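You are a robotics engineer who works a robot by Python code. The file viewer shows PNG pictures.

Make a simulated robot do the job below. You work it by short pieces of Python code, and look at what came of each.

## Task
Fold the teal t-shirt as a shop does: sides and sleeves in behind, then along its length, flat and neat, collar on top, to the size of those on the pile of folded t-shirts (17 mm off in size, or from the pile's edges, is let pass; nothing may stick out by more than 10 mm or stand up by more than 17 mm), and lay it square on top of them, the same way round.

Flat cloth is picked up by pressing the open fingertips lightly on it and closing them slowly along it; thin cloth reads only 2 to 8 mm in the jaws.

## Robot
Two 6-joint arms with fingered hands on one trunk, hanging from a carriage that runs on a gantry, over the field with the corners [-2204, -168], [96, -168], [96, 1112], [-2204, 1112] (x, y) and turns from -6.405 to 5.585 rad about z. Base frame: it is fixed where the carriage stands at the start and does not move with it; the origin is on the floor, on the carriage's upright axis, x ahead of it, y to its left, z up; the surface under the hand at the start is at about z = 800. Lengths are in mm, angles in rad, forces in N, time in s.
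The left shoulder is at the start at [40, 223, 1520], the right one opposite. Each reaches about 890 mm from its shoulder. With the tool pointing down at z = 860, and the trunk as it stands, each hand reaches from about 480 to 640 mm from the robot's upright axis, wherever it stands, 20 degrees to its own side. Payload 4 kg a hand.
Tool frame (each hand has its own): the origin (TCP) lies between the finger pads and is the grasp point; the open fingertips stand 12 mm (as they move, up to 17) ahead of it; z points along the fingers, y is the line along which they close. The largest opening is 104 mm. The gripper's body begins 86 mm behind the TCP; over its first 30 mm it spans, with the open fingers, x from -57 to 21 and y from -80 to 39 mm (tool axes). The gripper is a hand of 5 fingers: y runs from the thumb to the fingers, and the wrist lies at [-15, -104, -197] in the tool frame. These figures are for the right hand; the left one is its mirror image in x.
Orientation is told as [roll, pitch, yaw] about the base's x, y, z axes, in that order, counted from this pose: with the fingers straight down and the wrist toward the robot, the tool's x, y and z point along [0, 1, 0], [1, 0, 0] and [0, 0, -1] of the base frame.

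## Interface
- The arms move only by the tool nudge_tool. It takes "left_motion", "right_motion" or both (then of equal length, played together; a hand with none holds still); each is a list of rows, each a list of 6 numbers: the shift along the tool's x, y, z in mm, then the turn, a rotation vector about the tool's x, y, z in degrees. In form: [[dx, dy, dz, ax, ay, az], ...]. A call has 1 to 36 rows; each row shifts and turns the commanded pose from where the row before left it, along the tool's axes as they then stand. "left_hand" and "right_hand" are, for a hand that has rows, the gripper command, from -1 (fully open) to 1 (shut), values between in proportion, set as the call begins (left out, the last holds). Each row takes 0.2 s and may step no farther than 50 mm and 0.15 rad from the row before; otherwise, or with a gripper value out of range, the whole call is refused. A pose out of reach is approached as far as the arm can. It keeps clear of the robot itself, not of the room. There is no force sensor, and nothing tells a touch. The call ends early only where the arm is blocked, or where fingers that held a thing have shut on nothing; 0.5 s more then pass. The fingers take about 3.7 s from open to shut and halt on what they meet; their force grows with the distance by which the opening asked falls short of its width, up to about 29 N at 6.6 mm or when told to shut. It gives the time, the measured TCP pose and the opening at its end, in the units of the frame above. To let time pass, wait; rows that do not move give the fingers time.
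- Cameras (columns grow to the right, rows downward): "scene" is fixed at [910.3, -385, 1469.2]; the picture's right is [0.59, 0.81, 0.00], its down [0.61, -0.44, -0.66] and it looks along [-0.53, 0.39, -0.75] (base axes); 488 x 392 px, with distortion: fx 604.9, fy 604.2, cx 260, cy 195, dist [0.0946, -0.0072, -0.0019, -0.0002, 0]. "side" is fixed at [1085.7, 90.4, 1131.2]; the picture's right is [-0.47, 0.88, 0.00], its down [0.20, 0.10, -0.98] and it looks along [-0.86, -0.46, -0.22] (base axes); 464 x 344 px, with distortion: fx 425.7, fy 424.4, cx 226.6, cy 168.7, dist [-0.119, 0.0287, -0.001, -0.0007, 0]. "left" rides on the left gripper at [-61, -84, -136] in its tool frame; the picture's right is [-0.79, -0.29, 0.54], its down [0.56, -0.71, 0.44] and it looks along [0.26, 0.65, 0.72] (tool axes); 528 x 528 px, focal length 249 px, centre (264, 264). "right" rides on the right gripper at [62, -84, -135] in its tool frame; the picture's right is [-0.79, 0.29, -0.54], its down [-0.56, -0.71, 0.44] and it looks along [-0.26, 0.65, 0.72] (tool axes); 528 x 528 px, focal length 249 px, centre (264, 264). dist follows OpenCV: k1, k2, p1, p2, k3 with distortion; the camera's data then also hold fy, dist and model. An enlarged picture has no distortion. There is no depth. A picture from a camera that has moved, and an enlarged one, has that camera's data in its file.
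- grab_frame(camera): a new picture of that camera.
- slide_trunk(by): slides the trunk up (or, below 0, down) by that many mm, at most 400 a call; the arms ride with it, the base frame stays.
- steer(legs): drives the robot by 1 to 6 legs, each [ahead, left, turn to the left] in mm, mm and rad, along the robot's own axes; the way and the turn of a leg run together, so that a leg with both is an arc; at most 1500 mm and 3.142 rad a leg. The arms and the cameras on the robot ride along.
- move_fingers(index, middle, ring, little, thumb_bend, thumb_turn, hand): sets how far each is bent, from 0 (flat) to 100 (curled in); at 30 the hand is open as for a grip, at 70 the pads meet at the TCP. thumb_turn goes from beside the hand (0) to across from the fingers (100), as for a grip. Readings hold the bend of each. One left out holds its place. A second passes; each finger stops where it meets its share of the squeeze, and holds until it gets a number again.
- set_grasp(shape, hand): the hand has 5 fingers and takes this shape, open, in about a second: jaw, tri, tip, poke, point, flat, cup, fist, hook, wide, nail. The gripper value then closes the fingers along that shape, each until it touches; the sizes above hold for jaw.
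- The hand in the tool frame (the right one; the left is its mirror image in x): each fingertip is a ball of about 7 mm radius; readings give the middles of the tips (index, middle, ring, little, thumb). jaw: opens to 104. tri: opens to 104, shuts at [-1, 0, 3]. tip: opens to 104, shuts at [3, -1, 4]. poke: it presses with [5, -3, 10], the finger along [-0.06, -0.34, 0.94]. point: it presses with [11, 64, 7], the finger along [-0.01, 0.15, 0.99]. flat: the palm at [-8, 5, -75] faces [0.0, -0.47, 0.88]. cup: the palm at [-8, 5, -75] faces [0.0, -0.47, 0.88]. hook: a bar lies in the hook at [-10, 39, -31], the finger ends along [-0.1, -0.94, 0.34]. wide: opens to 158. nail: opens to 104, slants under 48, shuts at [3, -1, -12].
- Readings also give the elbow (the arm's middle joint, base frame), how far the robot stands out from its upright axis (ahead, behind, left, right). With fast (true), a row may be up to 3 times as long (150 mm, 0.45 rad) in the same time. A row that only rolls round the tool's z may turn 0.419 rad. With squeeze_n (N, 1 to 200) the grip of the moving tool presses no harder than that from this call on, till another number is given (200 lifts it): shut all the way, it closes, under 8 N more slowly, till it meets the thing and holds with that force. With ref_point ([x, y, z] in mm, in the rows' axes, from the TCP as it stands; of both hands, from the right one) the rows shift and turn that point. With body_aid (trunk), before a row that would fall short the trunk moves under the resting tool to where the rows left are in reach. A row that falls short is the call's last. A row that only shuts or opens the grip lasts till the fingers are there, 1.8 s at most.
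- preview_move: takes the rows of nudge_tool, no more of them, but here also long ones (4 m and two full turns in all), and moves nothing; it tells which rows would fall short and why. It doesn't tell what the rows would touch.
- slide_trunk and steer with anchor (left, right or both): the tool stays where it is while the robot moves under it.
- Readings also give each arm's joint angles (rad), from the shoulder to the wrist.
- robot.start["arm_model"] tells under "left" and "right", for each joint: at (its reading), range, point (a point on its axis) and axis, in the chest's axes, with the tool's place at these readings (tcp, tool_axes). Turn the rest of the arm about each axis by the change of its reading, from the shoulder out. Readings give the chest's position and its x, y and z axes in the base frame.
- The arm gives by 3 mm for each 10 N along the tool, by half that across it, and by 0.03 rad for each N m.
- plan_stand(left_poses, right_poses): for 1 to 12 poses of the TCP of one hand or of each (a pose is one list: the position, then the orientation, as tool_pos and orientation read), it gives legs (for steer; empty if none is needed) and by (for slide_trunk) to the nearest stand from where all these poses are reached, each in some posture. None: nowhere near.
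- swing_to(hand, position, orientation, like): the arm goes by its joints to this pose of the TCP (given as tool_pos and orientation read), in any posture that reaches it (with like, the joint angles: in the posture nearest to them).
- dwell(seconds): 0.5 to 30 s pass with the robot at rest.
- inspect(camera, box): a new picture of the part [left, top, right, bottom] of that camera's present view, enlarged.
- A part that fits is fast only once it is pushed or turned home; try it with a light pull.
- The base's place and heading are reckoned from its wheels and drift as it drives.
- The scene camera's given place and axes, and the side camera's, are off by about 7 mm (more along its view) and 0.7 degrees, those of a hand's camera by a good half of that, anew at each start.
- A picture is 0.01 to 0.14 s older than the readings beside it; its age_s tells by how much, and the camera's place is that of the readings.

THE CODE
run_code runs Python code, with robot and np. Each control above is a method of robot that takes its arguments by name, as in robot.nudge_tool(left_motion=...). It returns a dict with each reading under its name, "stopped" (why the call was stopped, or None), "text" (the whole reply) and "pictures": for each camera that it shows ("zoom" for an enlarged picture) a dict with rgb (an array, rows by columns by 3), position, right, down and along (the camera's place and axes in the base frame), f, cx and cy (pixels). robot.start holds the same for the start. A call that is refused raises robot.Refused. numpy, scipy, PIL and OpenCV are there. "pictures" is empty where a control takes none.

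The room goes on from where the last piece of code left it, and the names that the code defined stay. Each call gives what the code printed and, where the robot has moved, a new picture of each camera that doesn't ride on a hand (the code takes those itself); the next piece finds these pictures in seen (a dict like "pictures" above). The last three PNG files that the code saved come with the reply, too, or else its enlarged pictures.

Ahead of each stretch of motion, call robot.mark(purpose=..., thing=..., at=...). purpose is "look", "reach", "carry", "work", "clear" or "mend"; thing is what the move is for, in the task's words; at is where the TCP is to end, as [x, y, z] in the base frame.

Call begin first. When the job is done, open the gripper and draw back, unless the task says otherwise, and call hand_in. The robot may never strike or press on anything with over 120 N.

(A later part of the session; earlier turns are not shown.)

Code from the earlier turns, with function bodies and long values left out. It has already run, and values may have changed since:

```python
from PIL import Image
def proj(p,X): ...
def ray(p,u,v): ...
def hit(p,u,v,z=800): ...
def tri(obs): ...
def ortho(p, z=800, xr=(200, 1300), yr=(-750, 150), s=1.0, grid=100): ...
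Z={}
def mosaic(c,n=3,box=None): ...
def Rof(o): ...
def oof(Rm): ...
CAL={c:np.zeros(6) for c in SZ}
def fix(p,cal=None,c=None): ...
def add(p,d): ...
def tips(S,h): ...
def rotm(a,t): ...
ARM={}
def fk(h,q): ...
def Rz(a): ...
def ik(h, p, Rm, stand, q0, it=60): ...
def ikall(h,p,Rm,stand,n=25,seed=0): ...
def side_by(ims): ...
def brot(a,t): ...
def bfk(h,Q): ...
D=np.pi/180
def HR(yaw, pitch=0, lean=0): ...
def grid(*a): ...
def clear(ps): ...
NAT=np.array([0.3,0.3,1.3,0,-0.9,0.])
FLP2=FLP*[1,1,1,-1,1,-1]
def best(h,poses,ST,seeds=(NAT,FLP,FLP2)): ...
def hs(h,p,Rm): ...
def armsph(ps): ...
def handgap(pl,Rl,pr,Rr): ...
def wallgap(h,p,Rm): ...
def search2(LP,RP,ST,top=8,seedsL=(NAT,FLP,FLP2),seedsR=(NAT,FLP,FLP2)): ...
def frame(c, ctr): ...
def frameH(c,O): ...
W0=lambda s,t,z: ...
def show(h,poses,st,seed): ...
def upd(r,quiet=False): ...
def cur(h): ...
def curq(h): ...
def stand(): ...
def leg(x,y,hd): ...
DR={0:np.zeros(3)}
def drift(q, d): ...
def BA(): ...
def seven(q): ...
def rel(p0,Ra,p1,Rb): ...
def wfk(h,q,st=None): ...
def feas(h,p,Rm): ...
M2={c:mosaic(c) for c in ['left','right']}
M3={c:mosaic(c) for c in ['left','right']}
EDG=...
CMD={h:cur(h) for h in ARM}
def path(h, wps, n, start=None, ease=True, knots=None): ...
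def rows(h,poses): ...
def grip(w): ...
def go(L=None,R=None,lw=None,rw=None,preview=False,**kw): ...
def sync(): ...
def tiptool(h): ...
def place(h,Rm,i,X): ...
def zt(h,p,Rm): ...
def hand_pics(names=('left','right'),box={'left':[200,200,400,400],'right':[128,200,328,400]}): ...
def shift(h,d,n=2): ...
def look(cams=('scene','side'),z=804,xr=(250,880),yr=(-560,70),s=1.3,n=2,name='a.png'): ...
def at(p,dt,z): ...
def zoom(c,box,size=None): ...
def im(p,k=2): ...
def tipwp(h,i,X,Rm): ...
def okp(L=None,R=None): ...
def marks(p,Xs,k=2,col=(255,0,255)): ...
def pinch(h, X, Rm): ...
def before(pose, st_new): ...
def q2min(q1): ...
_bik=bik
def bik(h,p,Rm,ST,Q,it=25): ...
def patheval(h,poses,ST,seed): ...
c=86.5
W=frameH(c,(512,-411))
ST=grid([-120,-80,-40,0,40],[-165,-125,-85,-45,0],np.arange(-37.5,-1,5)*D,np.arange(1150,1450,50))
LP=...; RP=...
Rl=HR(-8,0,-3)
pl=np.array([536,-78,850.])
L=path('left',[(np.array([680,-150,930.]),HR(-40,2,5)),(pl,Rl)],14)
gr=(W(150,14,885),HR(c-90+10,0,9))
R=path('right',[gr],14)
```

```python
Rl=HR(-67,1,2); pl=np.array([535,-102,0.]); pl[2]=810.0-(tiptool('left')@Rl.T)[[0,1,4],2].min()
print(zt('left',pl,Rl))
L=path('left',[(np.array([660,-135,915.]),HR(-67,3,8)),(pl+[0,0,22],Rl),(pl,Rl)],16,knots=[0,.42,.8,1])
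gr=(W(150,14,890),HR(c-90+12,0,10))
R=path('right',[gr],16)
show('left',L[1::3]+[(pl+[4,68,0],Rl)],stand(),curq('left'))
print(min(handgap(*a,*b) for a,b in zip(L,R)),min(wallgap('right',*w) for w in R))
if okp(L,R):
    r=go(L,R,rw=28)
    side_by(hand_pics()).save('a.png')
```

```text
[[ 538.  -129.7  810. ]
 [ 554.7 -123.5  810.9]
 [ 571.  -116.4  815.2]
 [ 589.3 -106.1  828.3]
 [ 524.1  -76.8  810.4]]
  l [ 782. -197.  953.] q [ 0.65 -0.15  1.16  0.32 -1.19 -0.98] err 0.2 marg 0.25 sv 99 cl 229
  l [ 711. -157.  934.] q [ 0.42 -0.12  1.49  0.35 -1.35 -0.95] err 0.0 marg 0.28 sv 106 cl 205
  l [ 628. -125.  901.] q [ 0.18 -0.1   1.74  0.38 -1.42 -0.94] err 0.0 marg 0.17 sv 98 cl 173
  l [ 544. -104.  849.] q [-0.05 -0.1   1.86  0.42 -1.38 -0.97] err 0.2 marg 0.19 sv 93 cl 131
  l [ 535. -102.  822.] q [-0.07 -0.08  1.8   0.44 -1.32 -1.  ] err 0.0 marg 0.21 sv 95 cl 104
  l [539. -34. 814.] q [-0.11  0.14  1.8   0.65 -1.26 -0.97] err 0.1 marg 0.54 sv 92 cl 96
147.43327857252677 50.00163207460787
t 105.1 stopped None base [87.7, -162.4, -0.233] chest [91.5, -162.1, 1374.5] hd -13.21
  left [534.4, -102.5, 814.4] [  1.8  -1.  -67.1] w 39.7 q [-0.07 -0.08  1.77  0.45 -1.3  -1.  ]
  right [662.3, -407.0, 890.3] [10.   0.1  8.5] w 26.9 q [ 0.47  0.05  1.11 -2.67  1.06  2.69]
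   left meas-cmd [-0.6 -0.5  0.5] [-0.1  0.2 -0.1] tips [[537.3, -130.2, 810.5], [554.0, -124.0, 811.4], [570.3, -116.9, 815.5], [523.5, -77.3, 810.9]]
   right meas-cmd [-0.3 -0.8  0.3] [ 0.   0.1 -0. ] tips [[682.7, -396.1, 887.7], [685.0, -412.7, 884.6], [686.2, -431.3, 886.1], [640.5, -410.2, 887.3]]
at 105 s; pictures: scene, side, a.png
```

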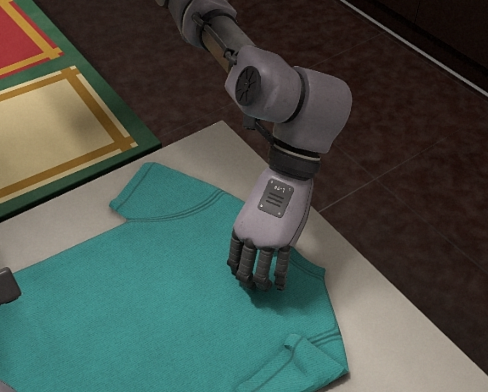

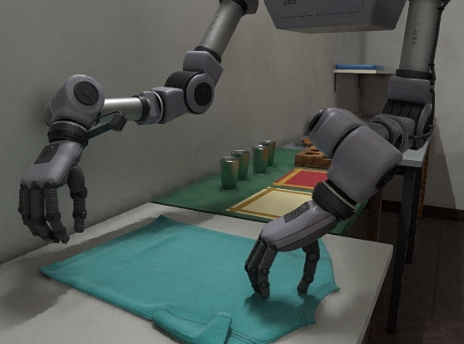

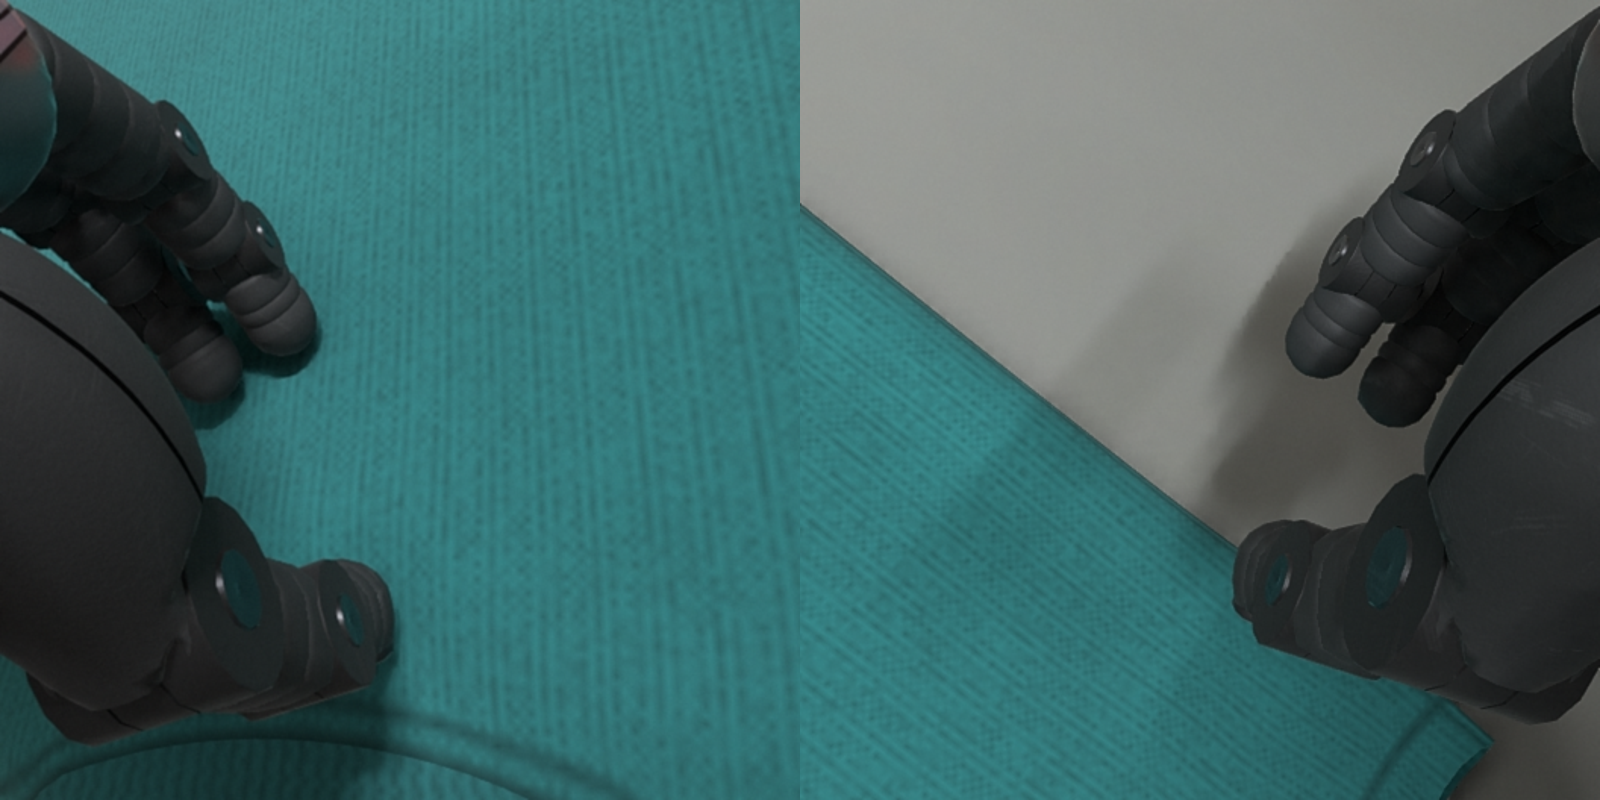

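```python
pl,Rl=CMD['left']
d=np.array([np.cos(86.5*D),np.sin(86.5*D),0])*68
L=path('left',[(pl+[0,0,-2],Rl)],1)
L+=path('left',[(pl+d+[0,0,-2],Rl)],9,start=L[-1])
L+=path('left',[(pl+d+[0,0,-1.5],Rl)],1,start=L[-1])
L+=path('left',[(pl+d+[0,0,15],Rl),(pl+d+[50,-30,85],HR(-45,5,-5))],8,start=L[-1],knots=[0,.25,1])
robot.mark(purpose='work',thing='draw the teal t-shirt away from the wall',at=(pl+d).tolist())
if okp(L):
    r=go(L)
    Ms=look(('scene','right'),name='a.png')
    Image.fromarray(mosaic('left',2)['rgb']).save('b.png')
```

```text
t 109.4 stopped None base [87.7, -162.4, -0.233] chest [91.4, -162.1, 1374.5] hd -13.21
  left [588.3, -64.5, 899.4] [ -5.   -4.9 -45. ] w 40.6 q [-0.02  0.08  1.94  0.5  -1.31 -0.48]
  right [661.8, -406.7, 890.1] [9.9 0.1 8.6] w 26.9 q [ 0.47  0.05  1.12 -2.67  1.06  2.69]
   left meas-cmd [-0.9 -0.4  0.5] [0.1 0.  0. ] tips [[601.2, -89.5, 898.3], [614.4, -77.5, 897.2], [627.0, -64.5, 899.2], [568.7, -45.7, 894.1]]
at 109 s; pictures: scene, side, a.png, b.png
```

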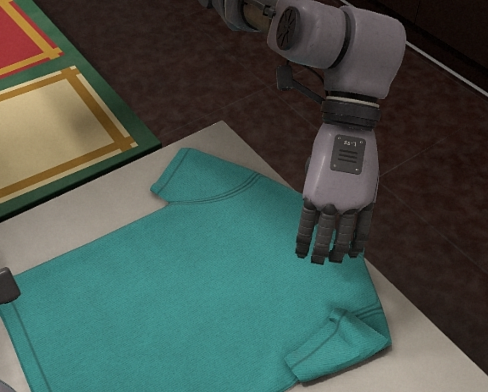

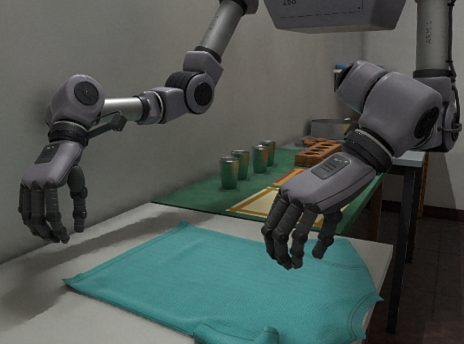

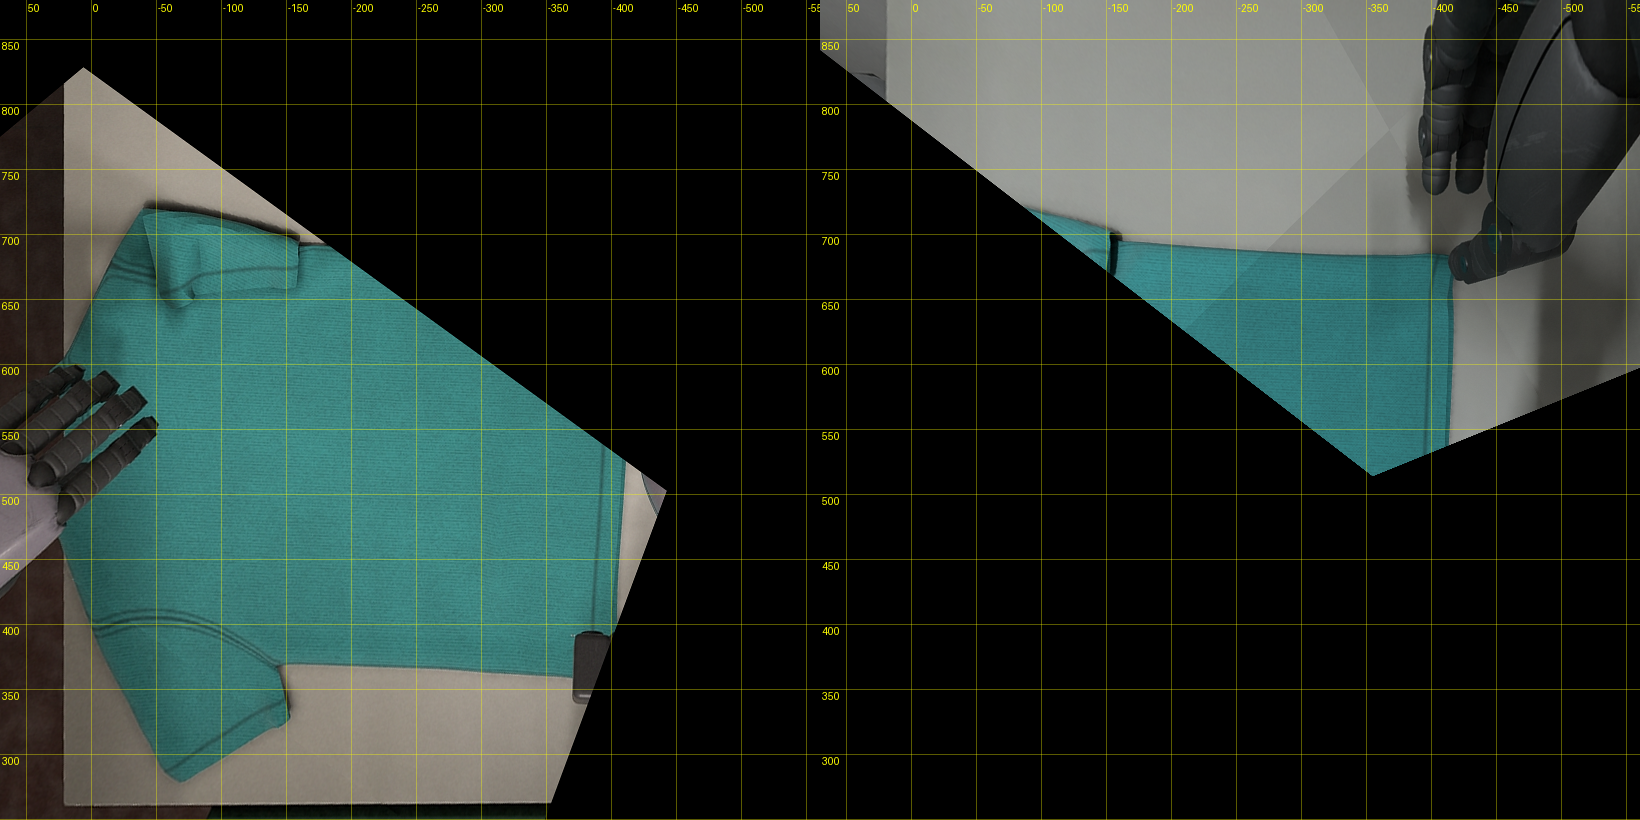

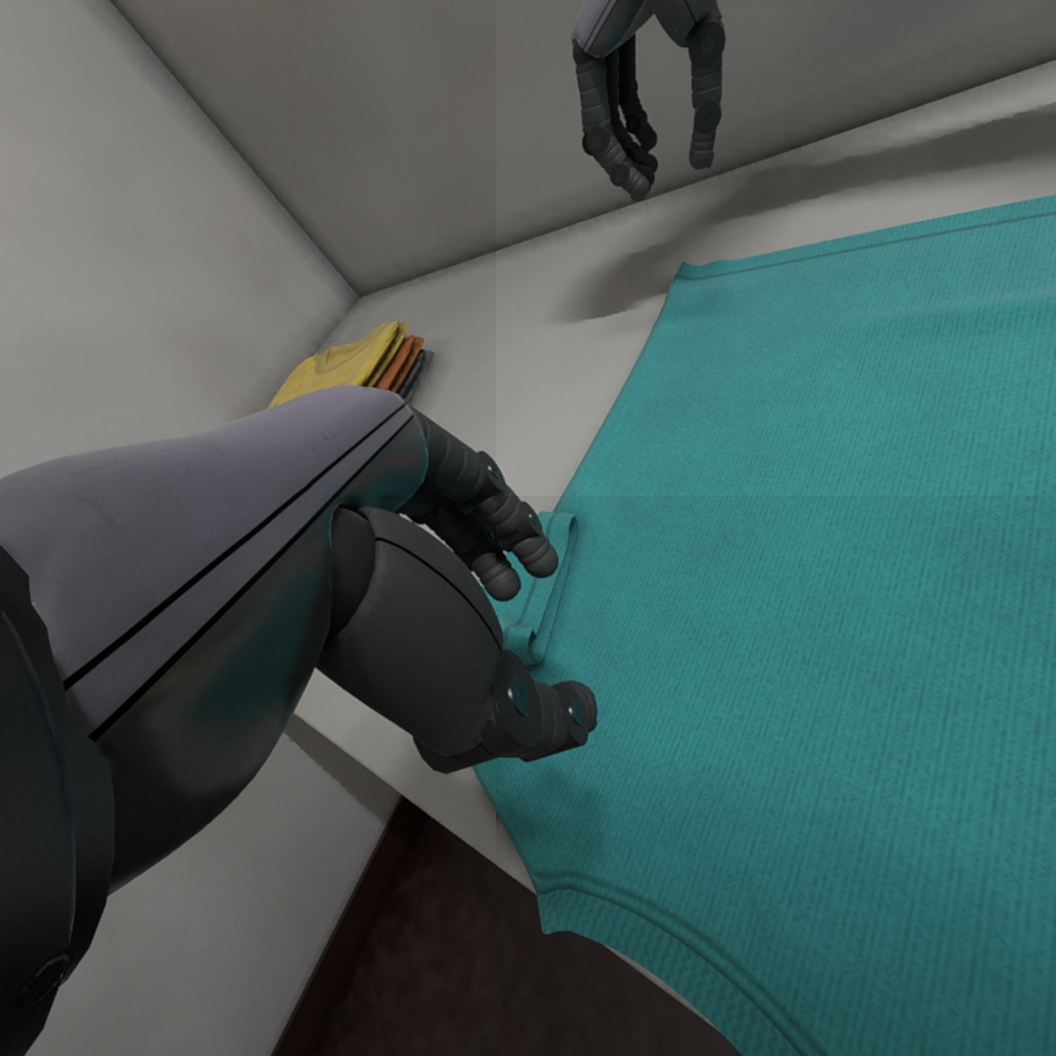

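```python
za=zoom('scene',[275,295,395,392]); zb=zoom('side',[185,290,295,344]); zc=zoom('left',[225,245,325,345])
side_by([im(za),im(zb)]).save('a.png'); im(zc).save('b.png')
M5=mosaic('right',3); M5['sid']=5; Image.fromarray(M5['rgb']).save('c.png')
```

```text
at 109 s; pictures: a.png, b.png, c.png
```

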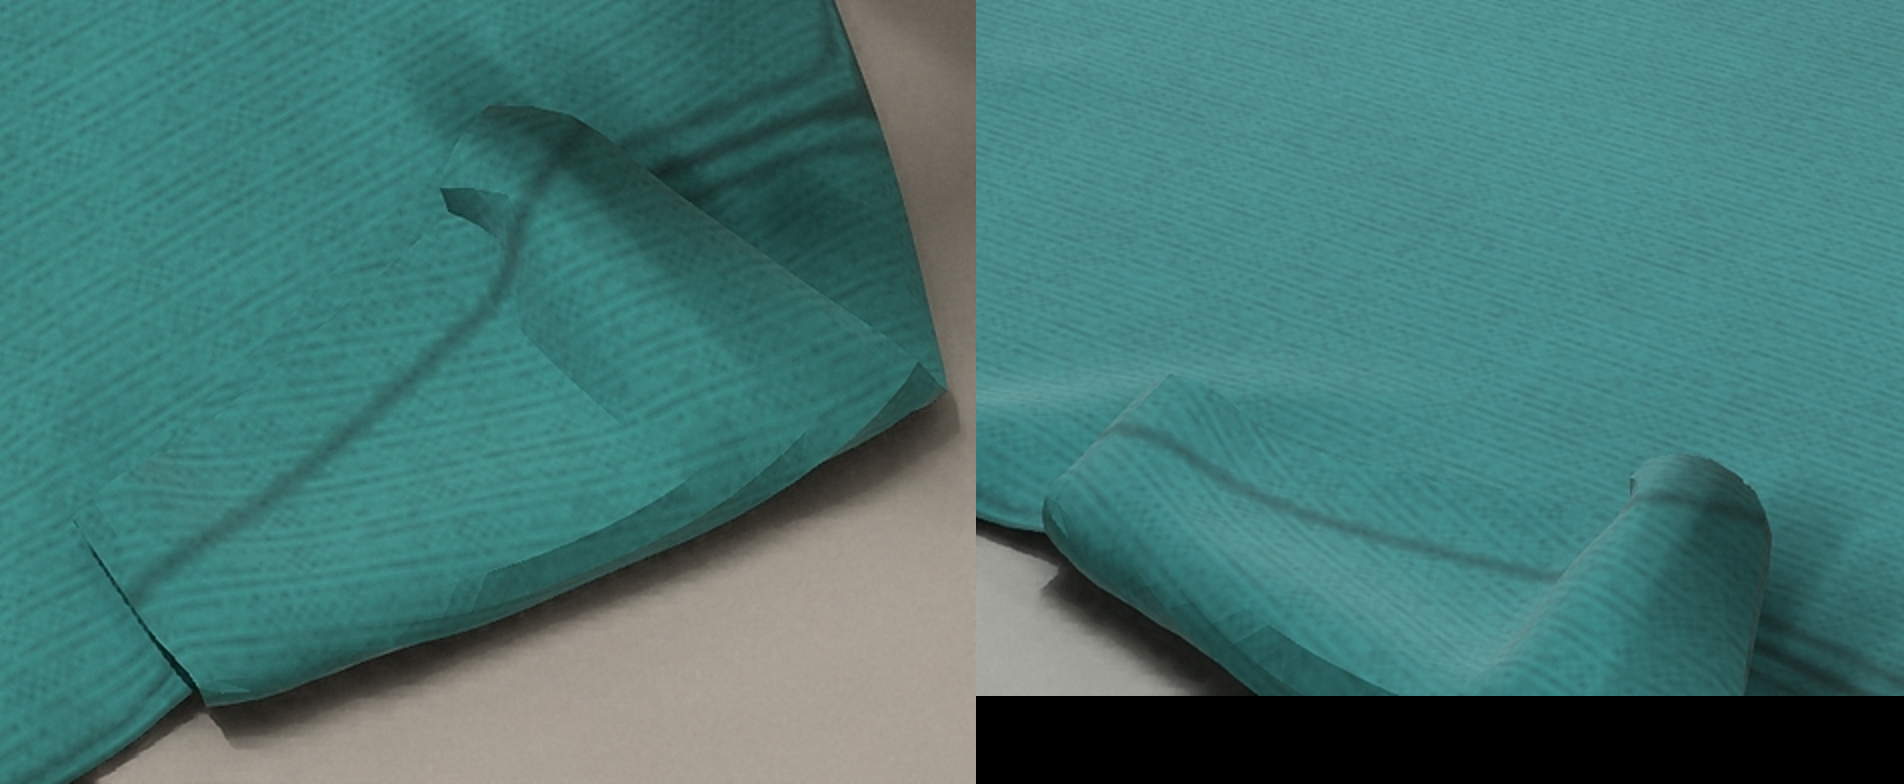

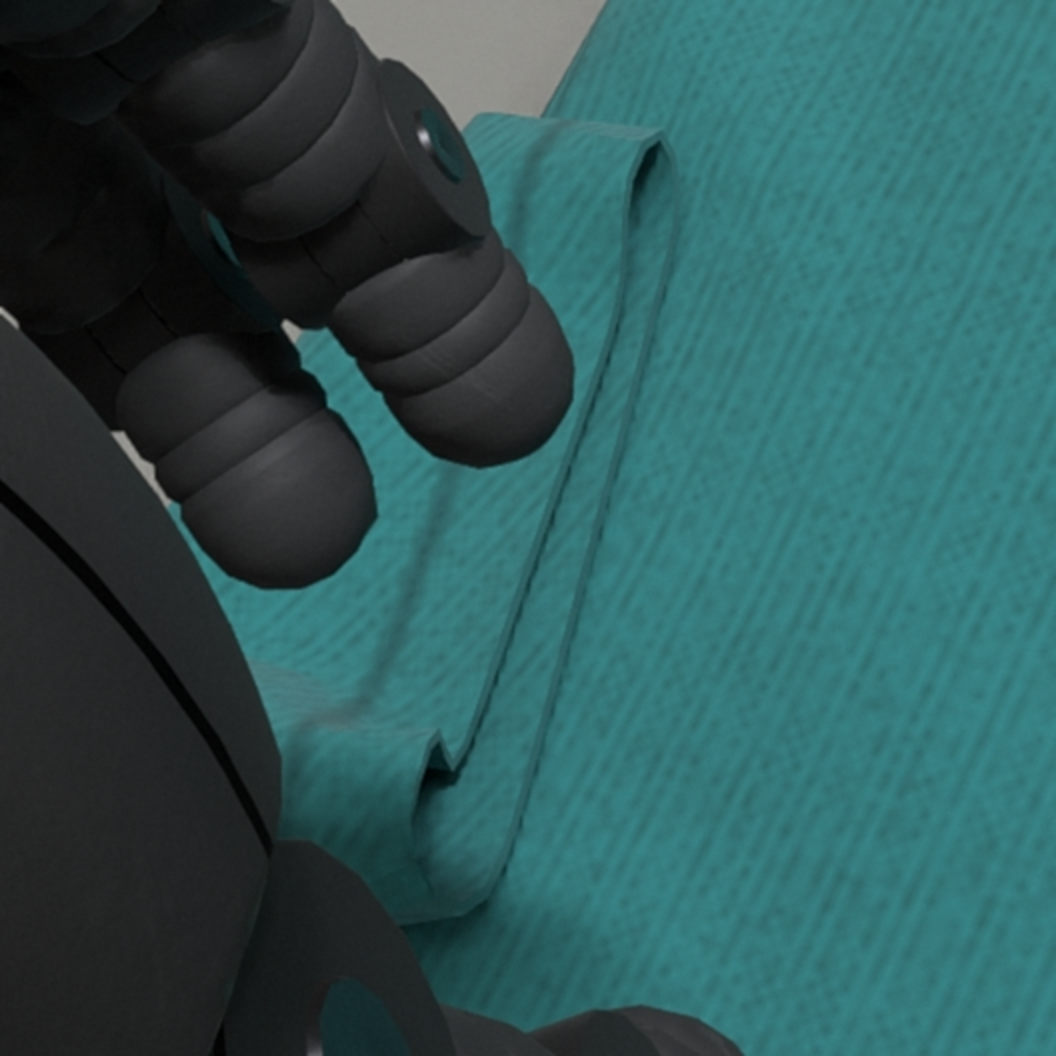

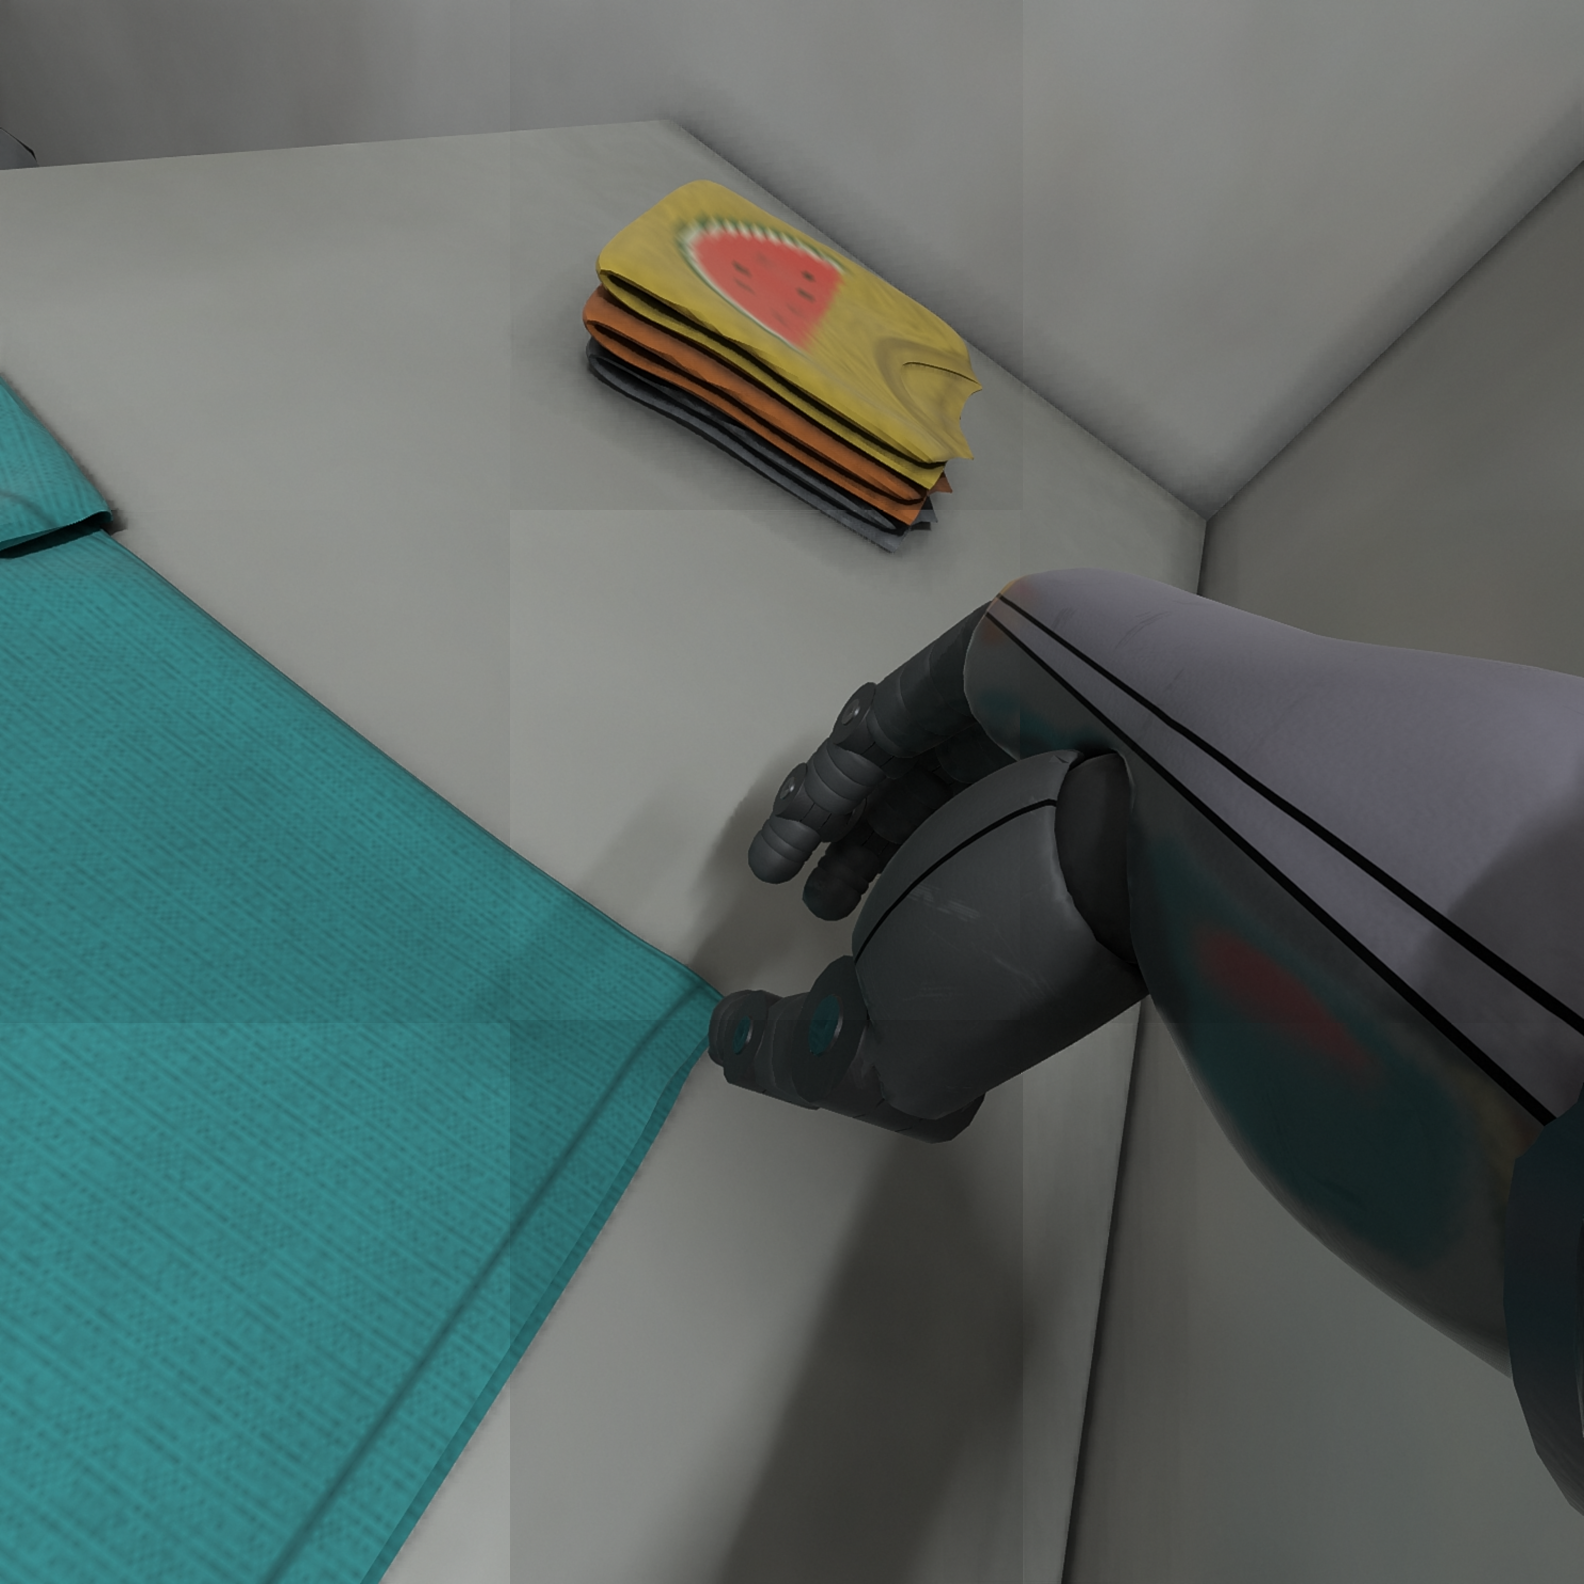

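```python
add(M5,dict(ps1=(808,276),ps2=(805,294),ps4=(741,270),pcf=(981,389),pcn=(973,458),tfl=(669,120),wfr=(1207,520)))
add(M2['right'],dict(ps1=(908,1352),ps2=(902,1371),pcf=(941,1519)))
EDG+=[(M5,0,170,1,'yl'),(M5,510,132,1,'yl')]
cal,G,XP,dr=BA(); CAL.update(cal); DR.update(dr)
print(cal);print(G,dr)
print({k:v.round(1).tolist() for k,v in XP.items() if k[0] in 'ptw'})
def FX(p):
    q=fix(p); return drift(q,DR[p['sid']]) if p.get('sid',0) else q
box=((900,1180),(-400,-110),2.1,50)
side_by([ortho(FX(p),852,*box) for p in (M5,M2['right'],Z['lp'])]).save('a.png')
side_by([ortho(FX(p),848,*box) for p in (M2['left'],M3['left'],Z['rp'])]).save('b.png')
side_by([ortho(FX(p),803,*box) for p in (M5,M2['left'],Z['lp'])]).save('c.png')
```

```text
rms 0.5241008555879106 sd g [1.095 0.768 0.616 1.584]
{'scene': array([ 4.449, -2.722, -1.511,  0.009,  0.003, -0.004]), 'side': array([ 0.88 ,  1.221,  1.807, -0.004,  0.001, -0.005]), 'left': array([-4.531,  0.153, -3.514, -0.002, -0.001, -0.004]), 'right': array([ 2.293,  0.935,  0.181, -0.006,  0.001, -0.001])}
{'zt': np.float64(800.2925729841402), 'zs': np.float64(804.0750085405567), 'yl': np.float64(24.183275552365156), 'xn': np.float64(257.66613641272664)} {1: array([ 0.078, -0.029,  0.   ]), 5: array([-4.928, -1.959,  0.004])}
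{'pcf': [1110.5, -350.8, 849.5], 'pcn': [1015.2, -373.6, 850.1], 'ps1': [1069.6, -227.8, 856.4], 'ps2': [1048.0, -237.3, 855.5], 'ps4': [1026.5, -203.8, 853.6], 'tfl': [1326.1, 20.5, 800.5], 'tnl': [256.9, 23.6, 800.2], 'wfr': [1324.4, -572.2, 800.2]}
at 109 s; pictures: a.png, b.png, c.png
```

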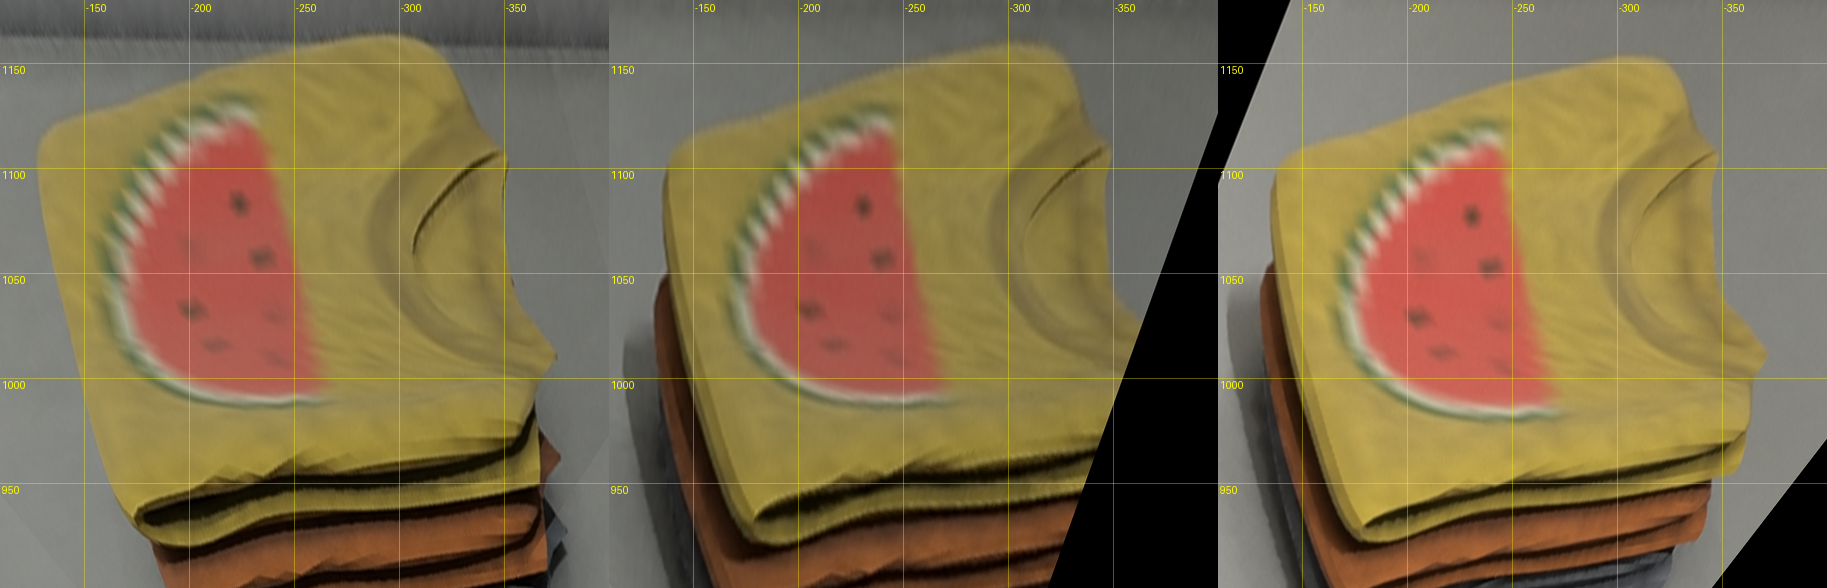

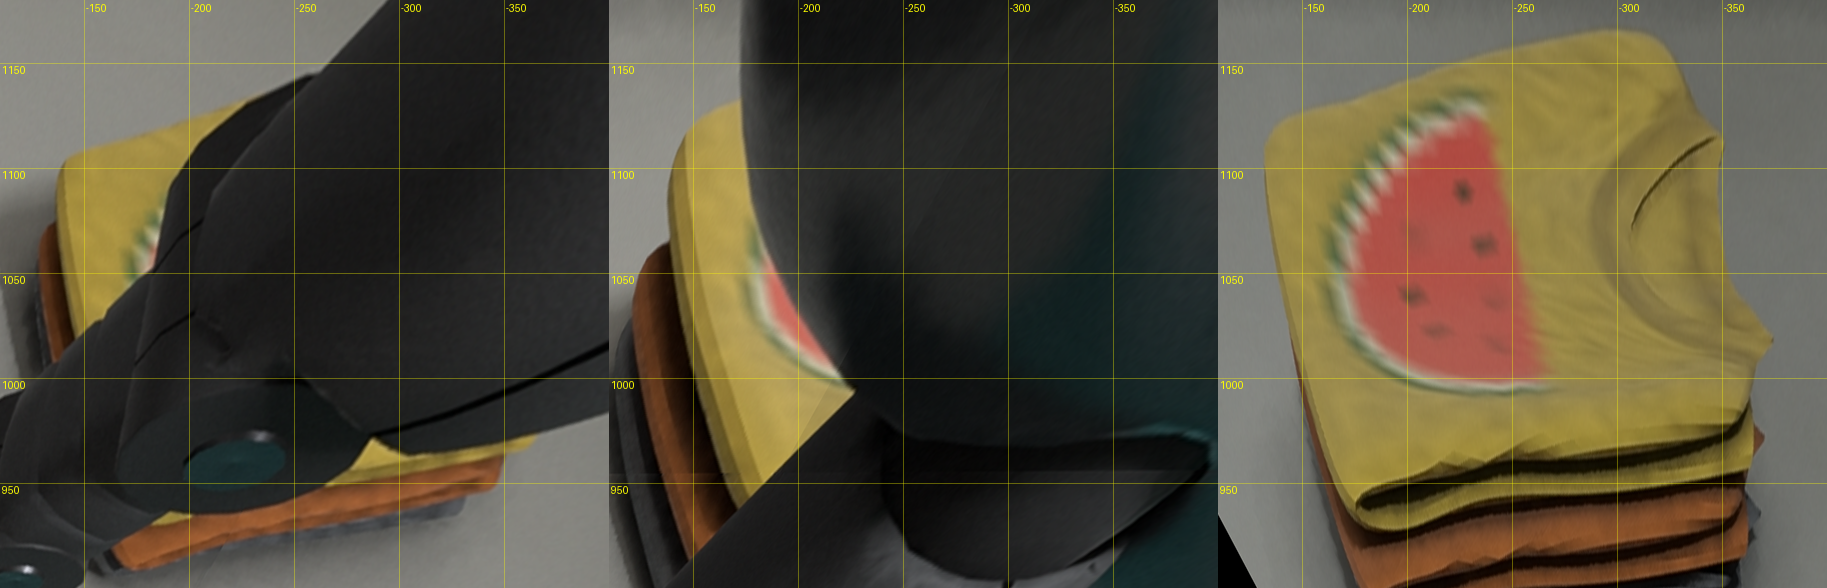

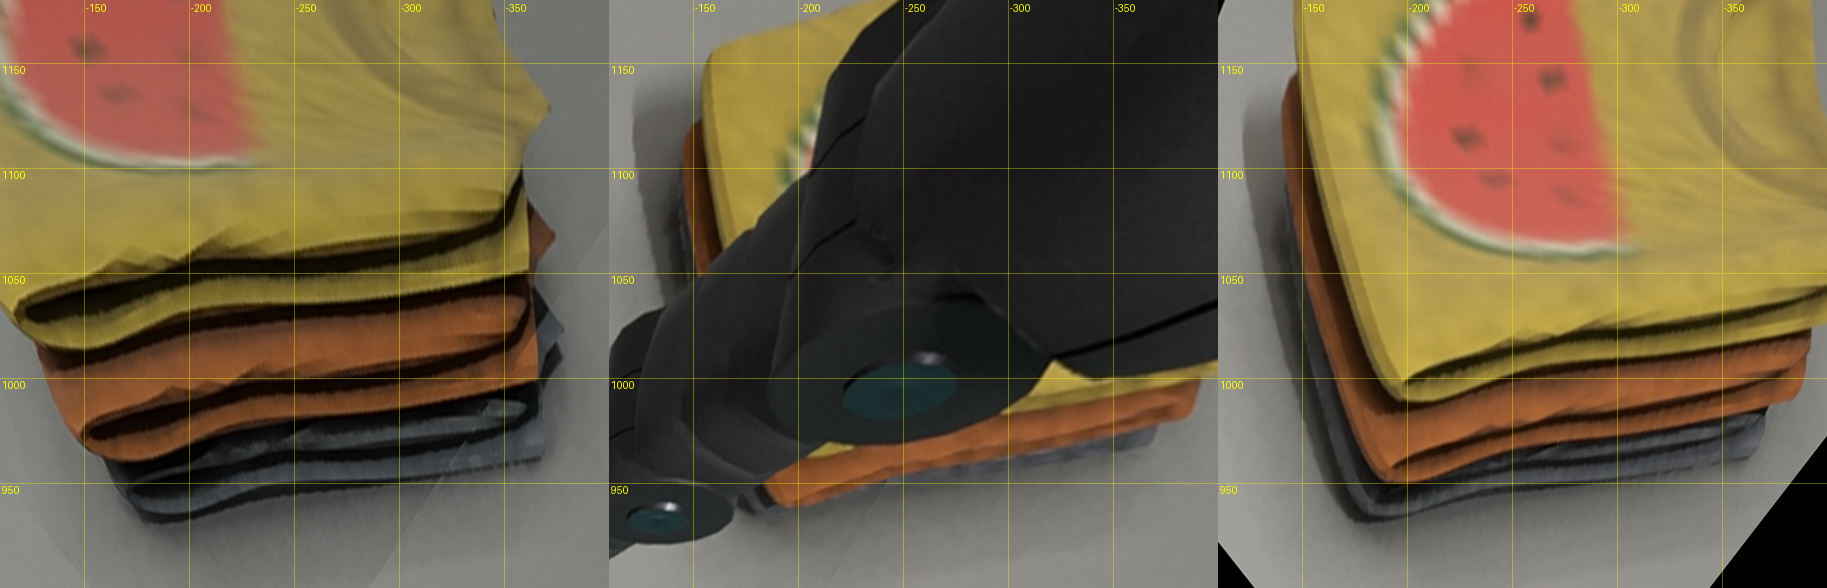

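```python
NOW=dict(d=DR[5].copy())
def TF(p):
    # camera in the present told frame
    q=fix(p)
    if p['cam'] in ('scene','side'):
        d=NOW['d']; q=drift(q,[-d[0],-d[1],-d[2]])
    return q
def look(cams=('scene','side'),z=804,xr=(250,880),yr=(-560,70),s=1.3,n=2,name='a.png',g=50):
    Ms={c:mosaic(c,n) for c in cams}
    side_by([ortho(TF(Ms[c]),z,xr,yr,s,g) for c in cams]).save(name)
    return Ms
A_,B_,C_=TF(za),TF(zb),TF(zc)
print('kink',tri([(A_,441/2,188/2),(C_,437/2,733/2),(B_,(1632-976)/2,478/2)]))
print('notch',tri([(A_,450/2,211/2),(C_,455/2,770/2)]))
print('lower corner',tri([(A_,75/2,512/2),(C_,662/2,133/2),(B_,(1172-976)/2,374/2)]))
print('top rim',tri([(A_,488/2,106/2),(B_,(1690-976)/2,456/2)]), tri([(A_,488/2,106/2),(C_,412/2,850/2)]))
print('stitch top',tri([(A_,555/2,165/2),(B_,(1690-976)/2,497/2)]))
print('fold top corner',hit(A_,945/2,388/2,808))
zs=zoom('side',[45,255,125,315]); zr=zoom('right',[180,290,270,380])
side_by([im(zs),im(zr,1.5)]).save('a.png')
side_by([ortho(A_,822,(610,740),(-130,-20),6,10),ortho(C_,822,(610,740),(-130,-20),6,10)]).save('b.png')
ortho(TF(zr),805,(620,720),(-450,-350),7,10).save('c.png')
```

```text
kink (array([657.945, -82.808, 815.055]), array([2. , 1.8, 0.5]))
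notch (array([659.154, -80.959, 807.414]), array([1.9, 1.9]))
lower corner (array([ 665.428, -159.084,  813.602]), array([2.5, 2.4, 1.1]))
top rim (array([657.941, -72.206, 824.134]), array([2.2, 2.2])) (array([652.627, -69.219, 817.479]), array([2.2, 2.2]))
stitch top (array([669.946, -69.107, 824.176]), array([0.2, 0.2]))
fold top corner [726.286 -39.566 808.   ]
at 109 s; pictures: a.png, b.png, c.png
```

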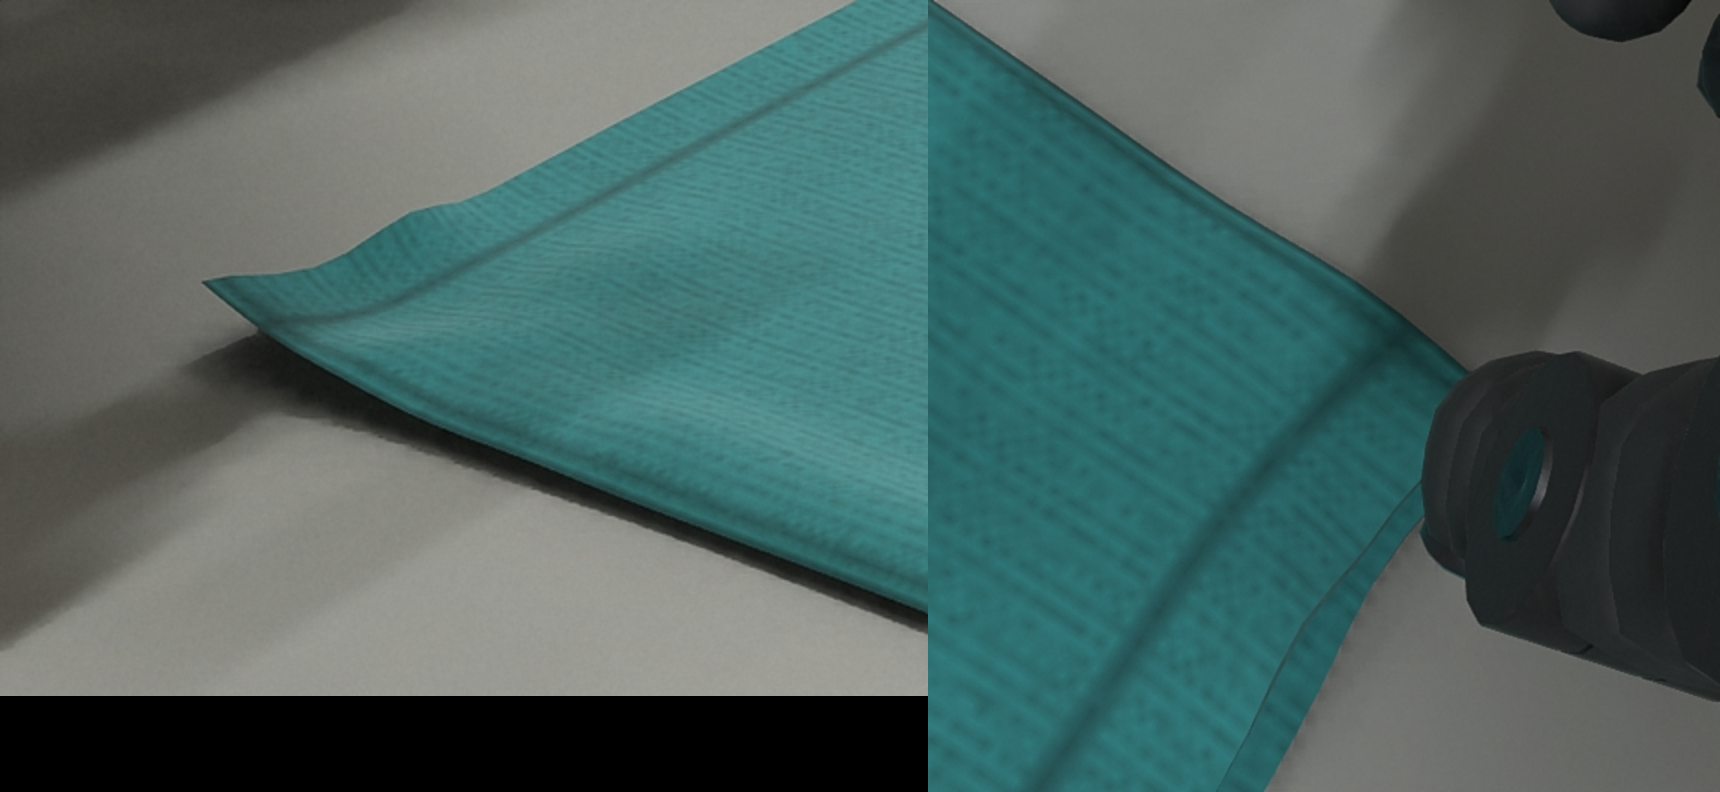

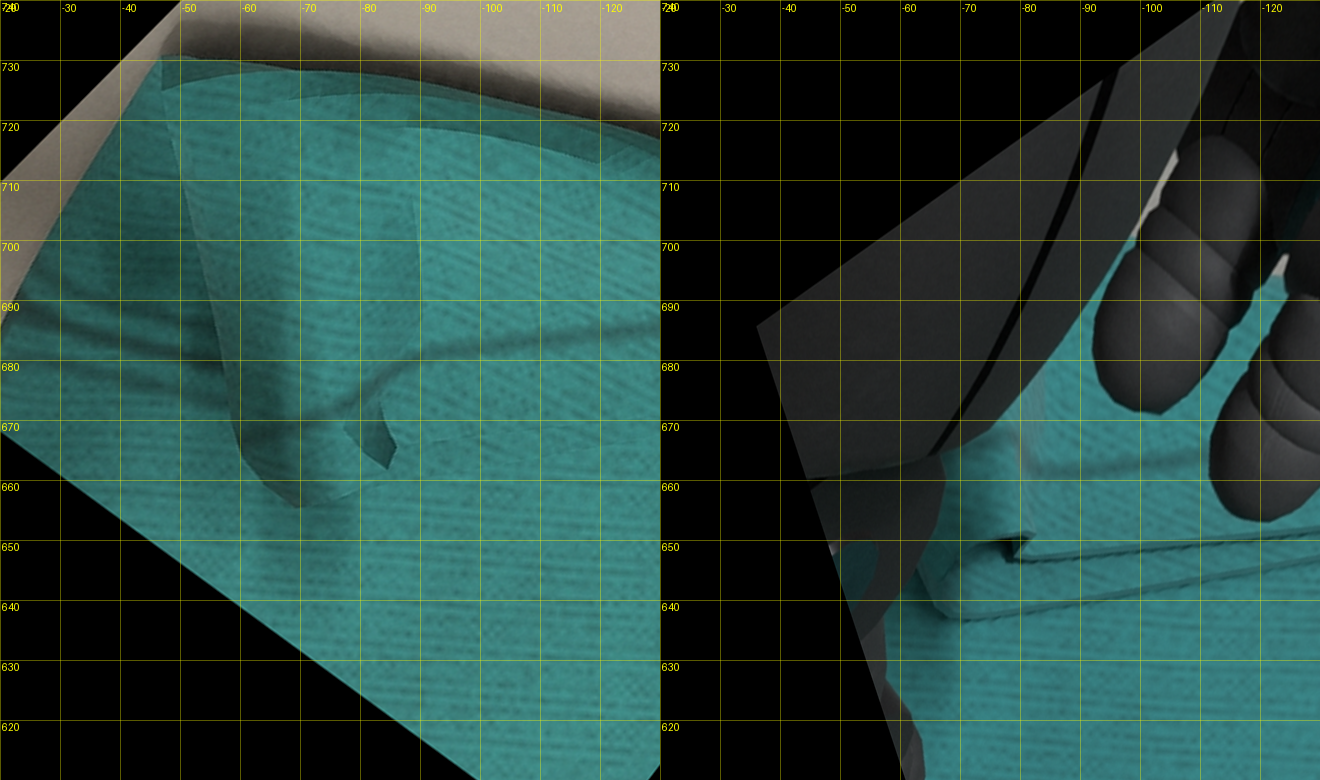

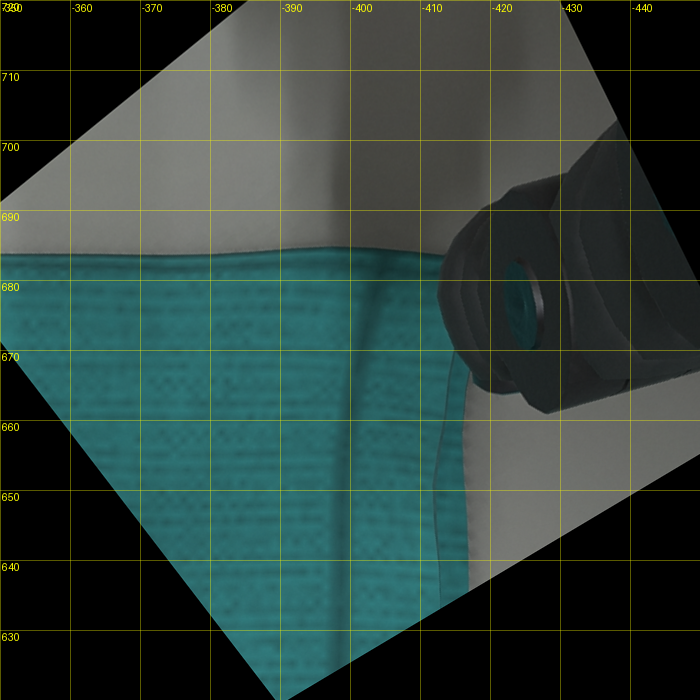

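```python
sync()
c=87.2; W=frameH(c,(524,-408))
gl=pinch('left',[668,-70,816.5],HR(-76,3,2))
Rr=HR(c-90+8,0,9); pr=place('right',Rr,4,[646,-401,809.3])
print(zt('left',*gl)); print(zt('right',pr,Rr))
L=path('left',[(gl[0]+[-12,0,32],gl[1]),gl],11,knots=[0,.62,1]); R=path('right',[(pr+[0,0,22],Rr),(pr,Rr)],11,knots=[0,.62,1])
show('right',[R[-1]],stand(),curq('right'))
robot.mark(purpose='reach',thing='far sleeve and side of the teal t-shirt',at=gl[0].tolist())
if okp(L,R):
    r=go(L,R)
    side_by(hand_pics()).save('a.png')
    side_by([im(zoom('side',[30,235,150,325])),im(zoom('scene',[275,295,395,392]))]).save('b.png')
```

```text
[[669.4 -97.  817.6]
 [686.8 -93.5 818.6]
 [704.  -88.9 822.8]
 [723.5 -81.1 835.8]
 [663.9 -42.7 816.2]]
[[ 688.9 -389.3  809.6]
 [ 690.2 -406.   806.9]
 [ 690.4 -424.7  808.7]
 [ 694.4 -446.   816.2]
 [ 646.  -401.   809.3]]
  r [ 668. -399.  812.] q [ 0.5   0.01  0.8  -2.66  0.77  2.61] err 0.0 marg 0.20 sv 60 cl 52
t 112.1 stopped None base [87.7, -162.4, -0.233] chest [91.6, -162.3, 1374.6] hd -13.21
  left [671.0, -69.9, 820.0] [  1.8  -3.  -76.1] w 40.6 q [ 0.36  0.12  1.25  0.74 -1.31 -1.22]
  right [669.9, -398.8, 814.1] [ 9.2 -0.2  5.1] w 27.2 q [ 0.51  0.01  0.8  -2.66  0.77  2.61]
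   left meas-cmd [ 0.3 -0.8 -0.6] [-0.   0.2 -0.1] tips [[669.6, -97.8, 817.0], [687.1, -94.3, 817.9], [704.2, -89.7, 822.1], [664.2, -43.4, 815.6]]
   right meas-cmd [2.  0.2 1.8] [ 0.2 -0.2 -0.1] tips [[690.9, -389.2, 811.5], [692.5, -405.8, 810.2], [692.4, -424.6, 810.4], [648.0, -400.8, 811.0]]
at 112 s; pictures: scene, side, a.png, b.png
```

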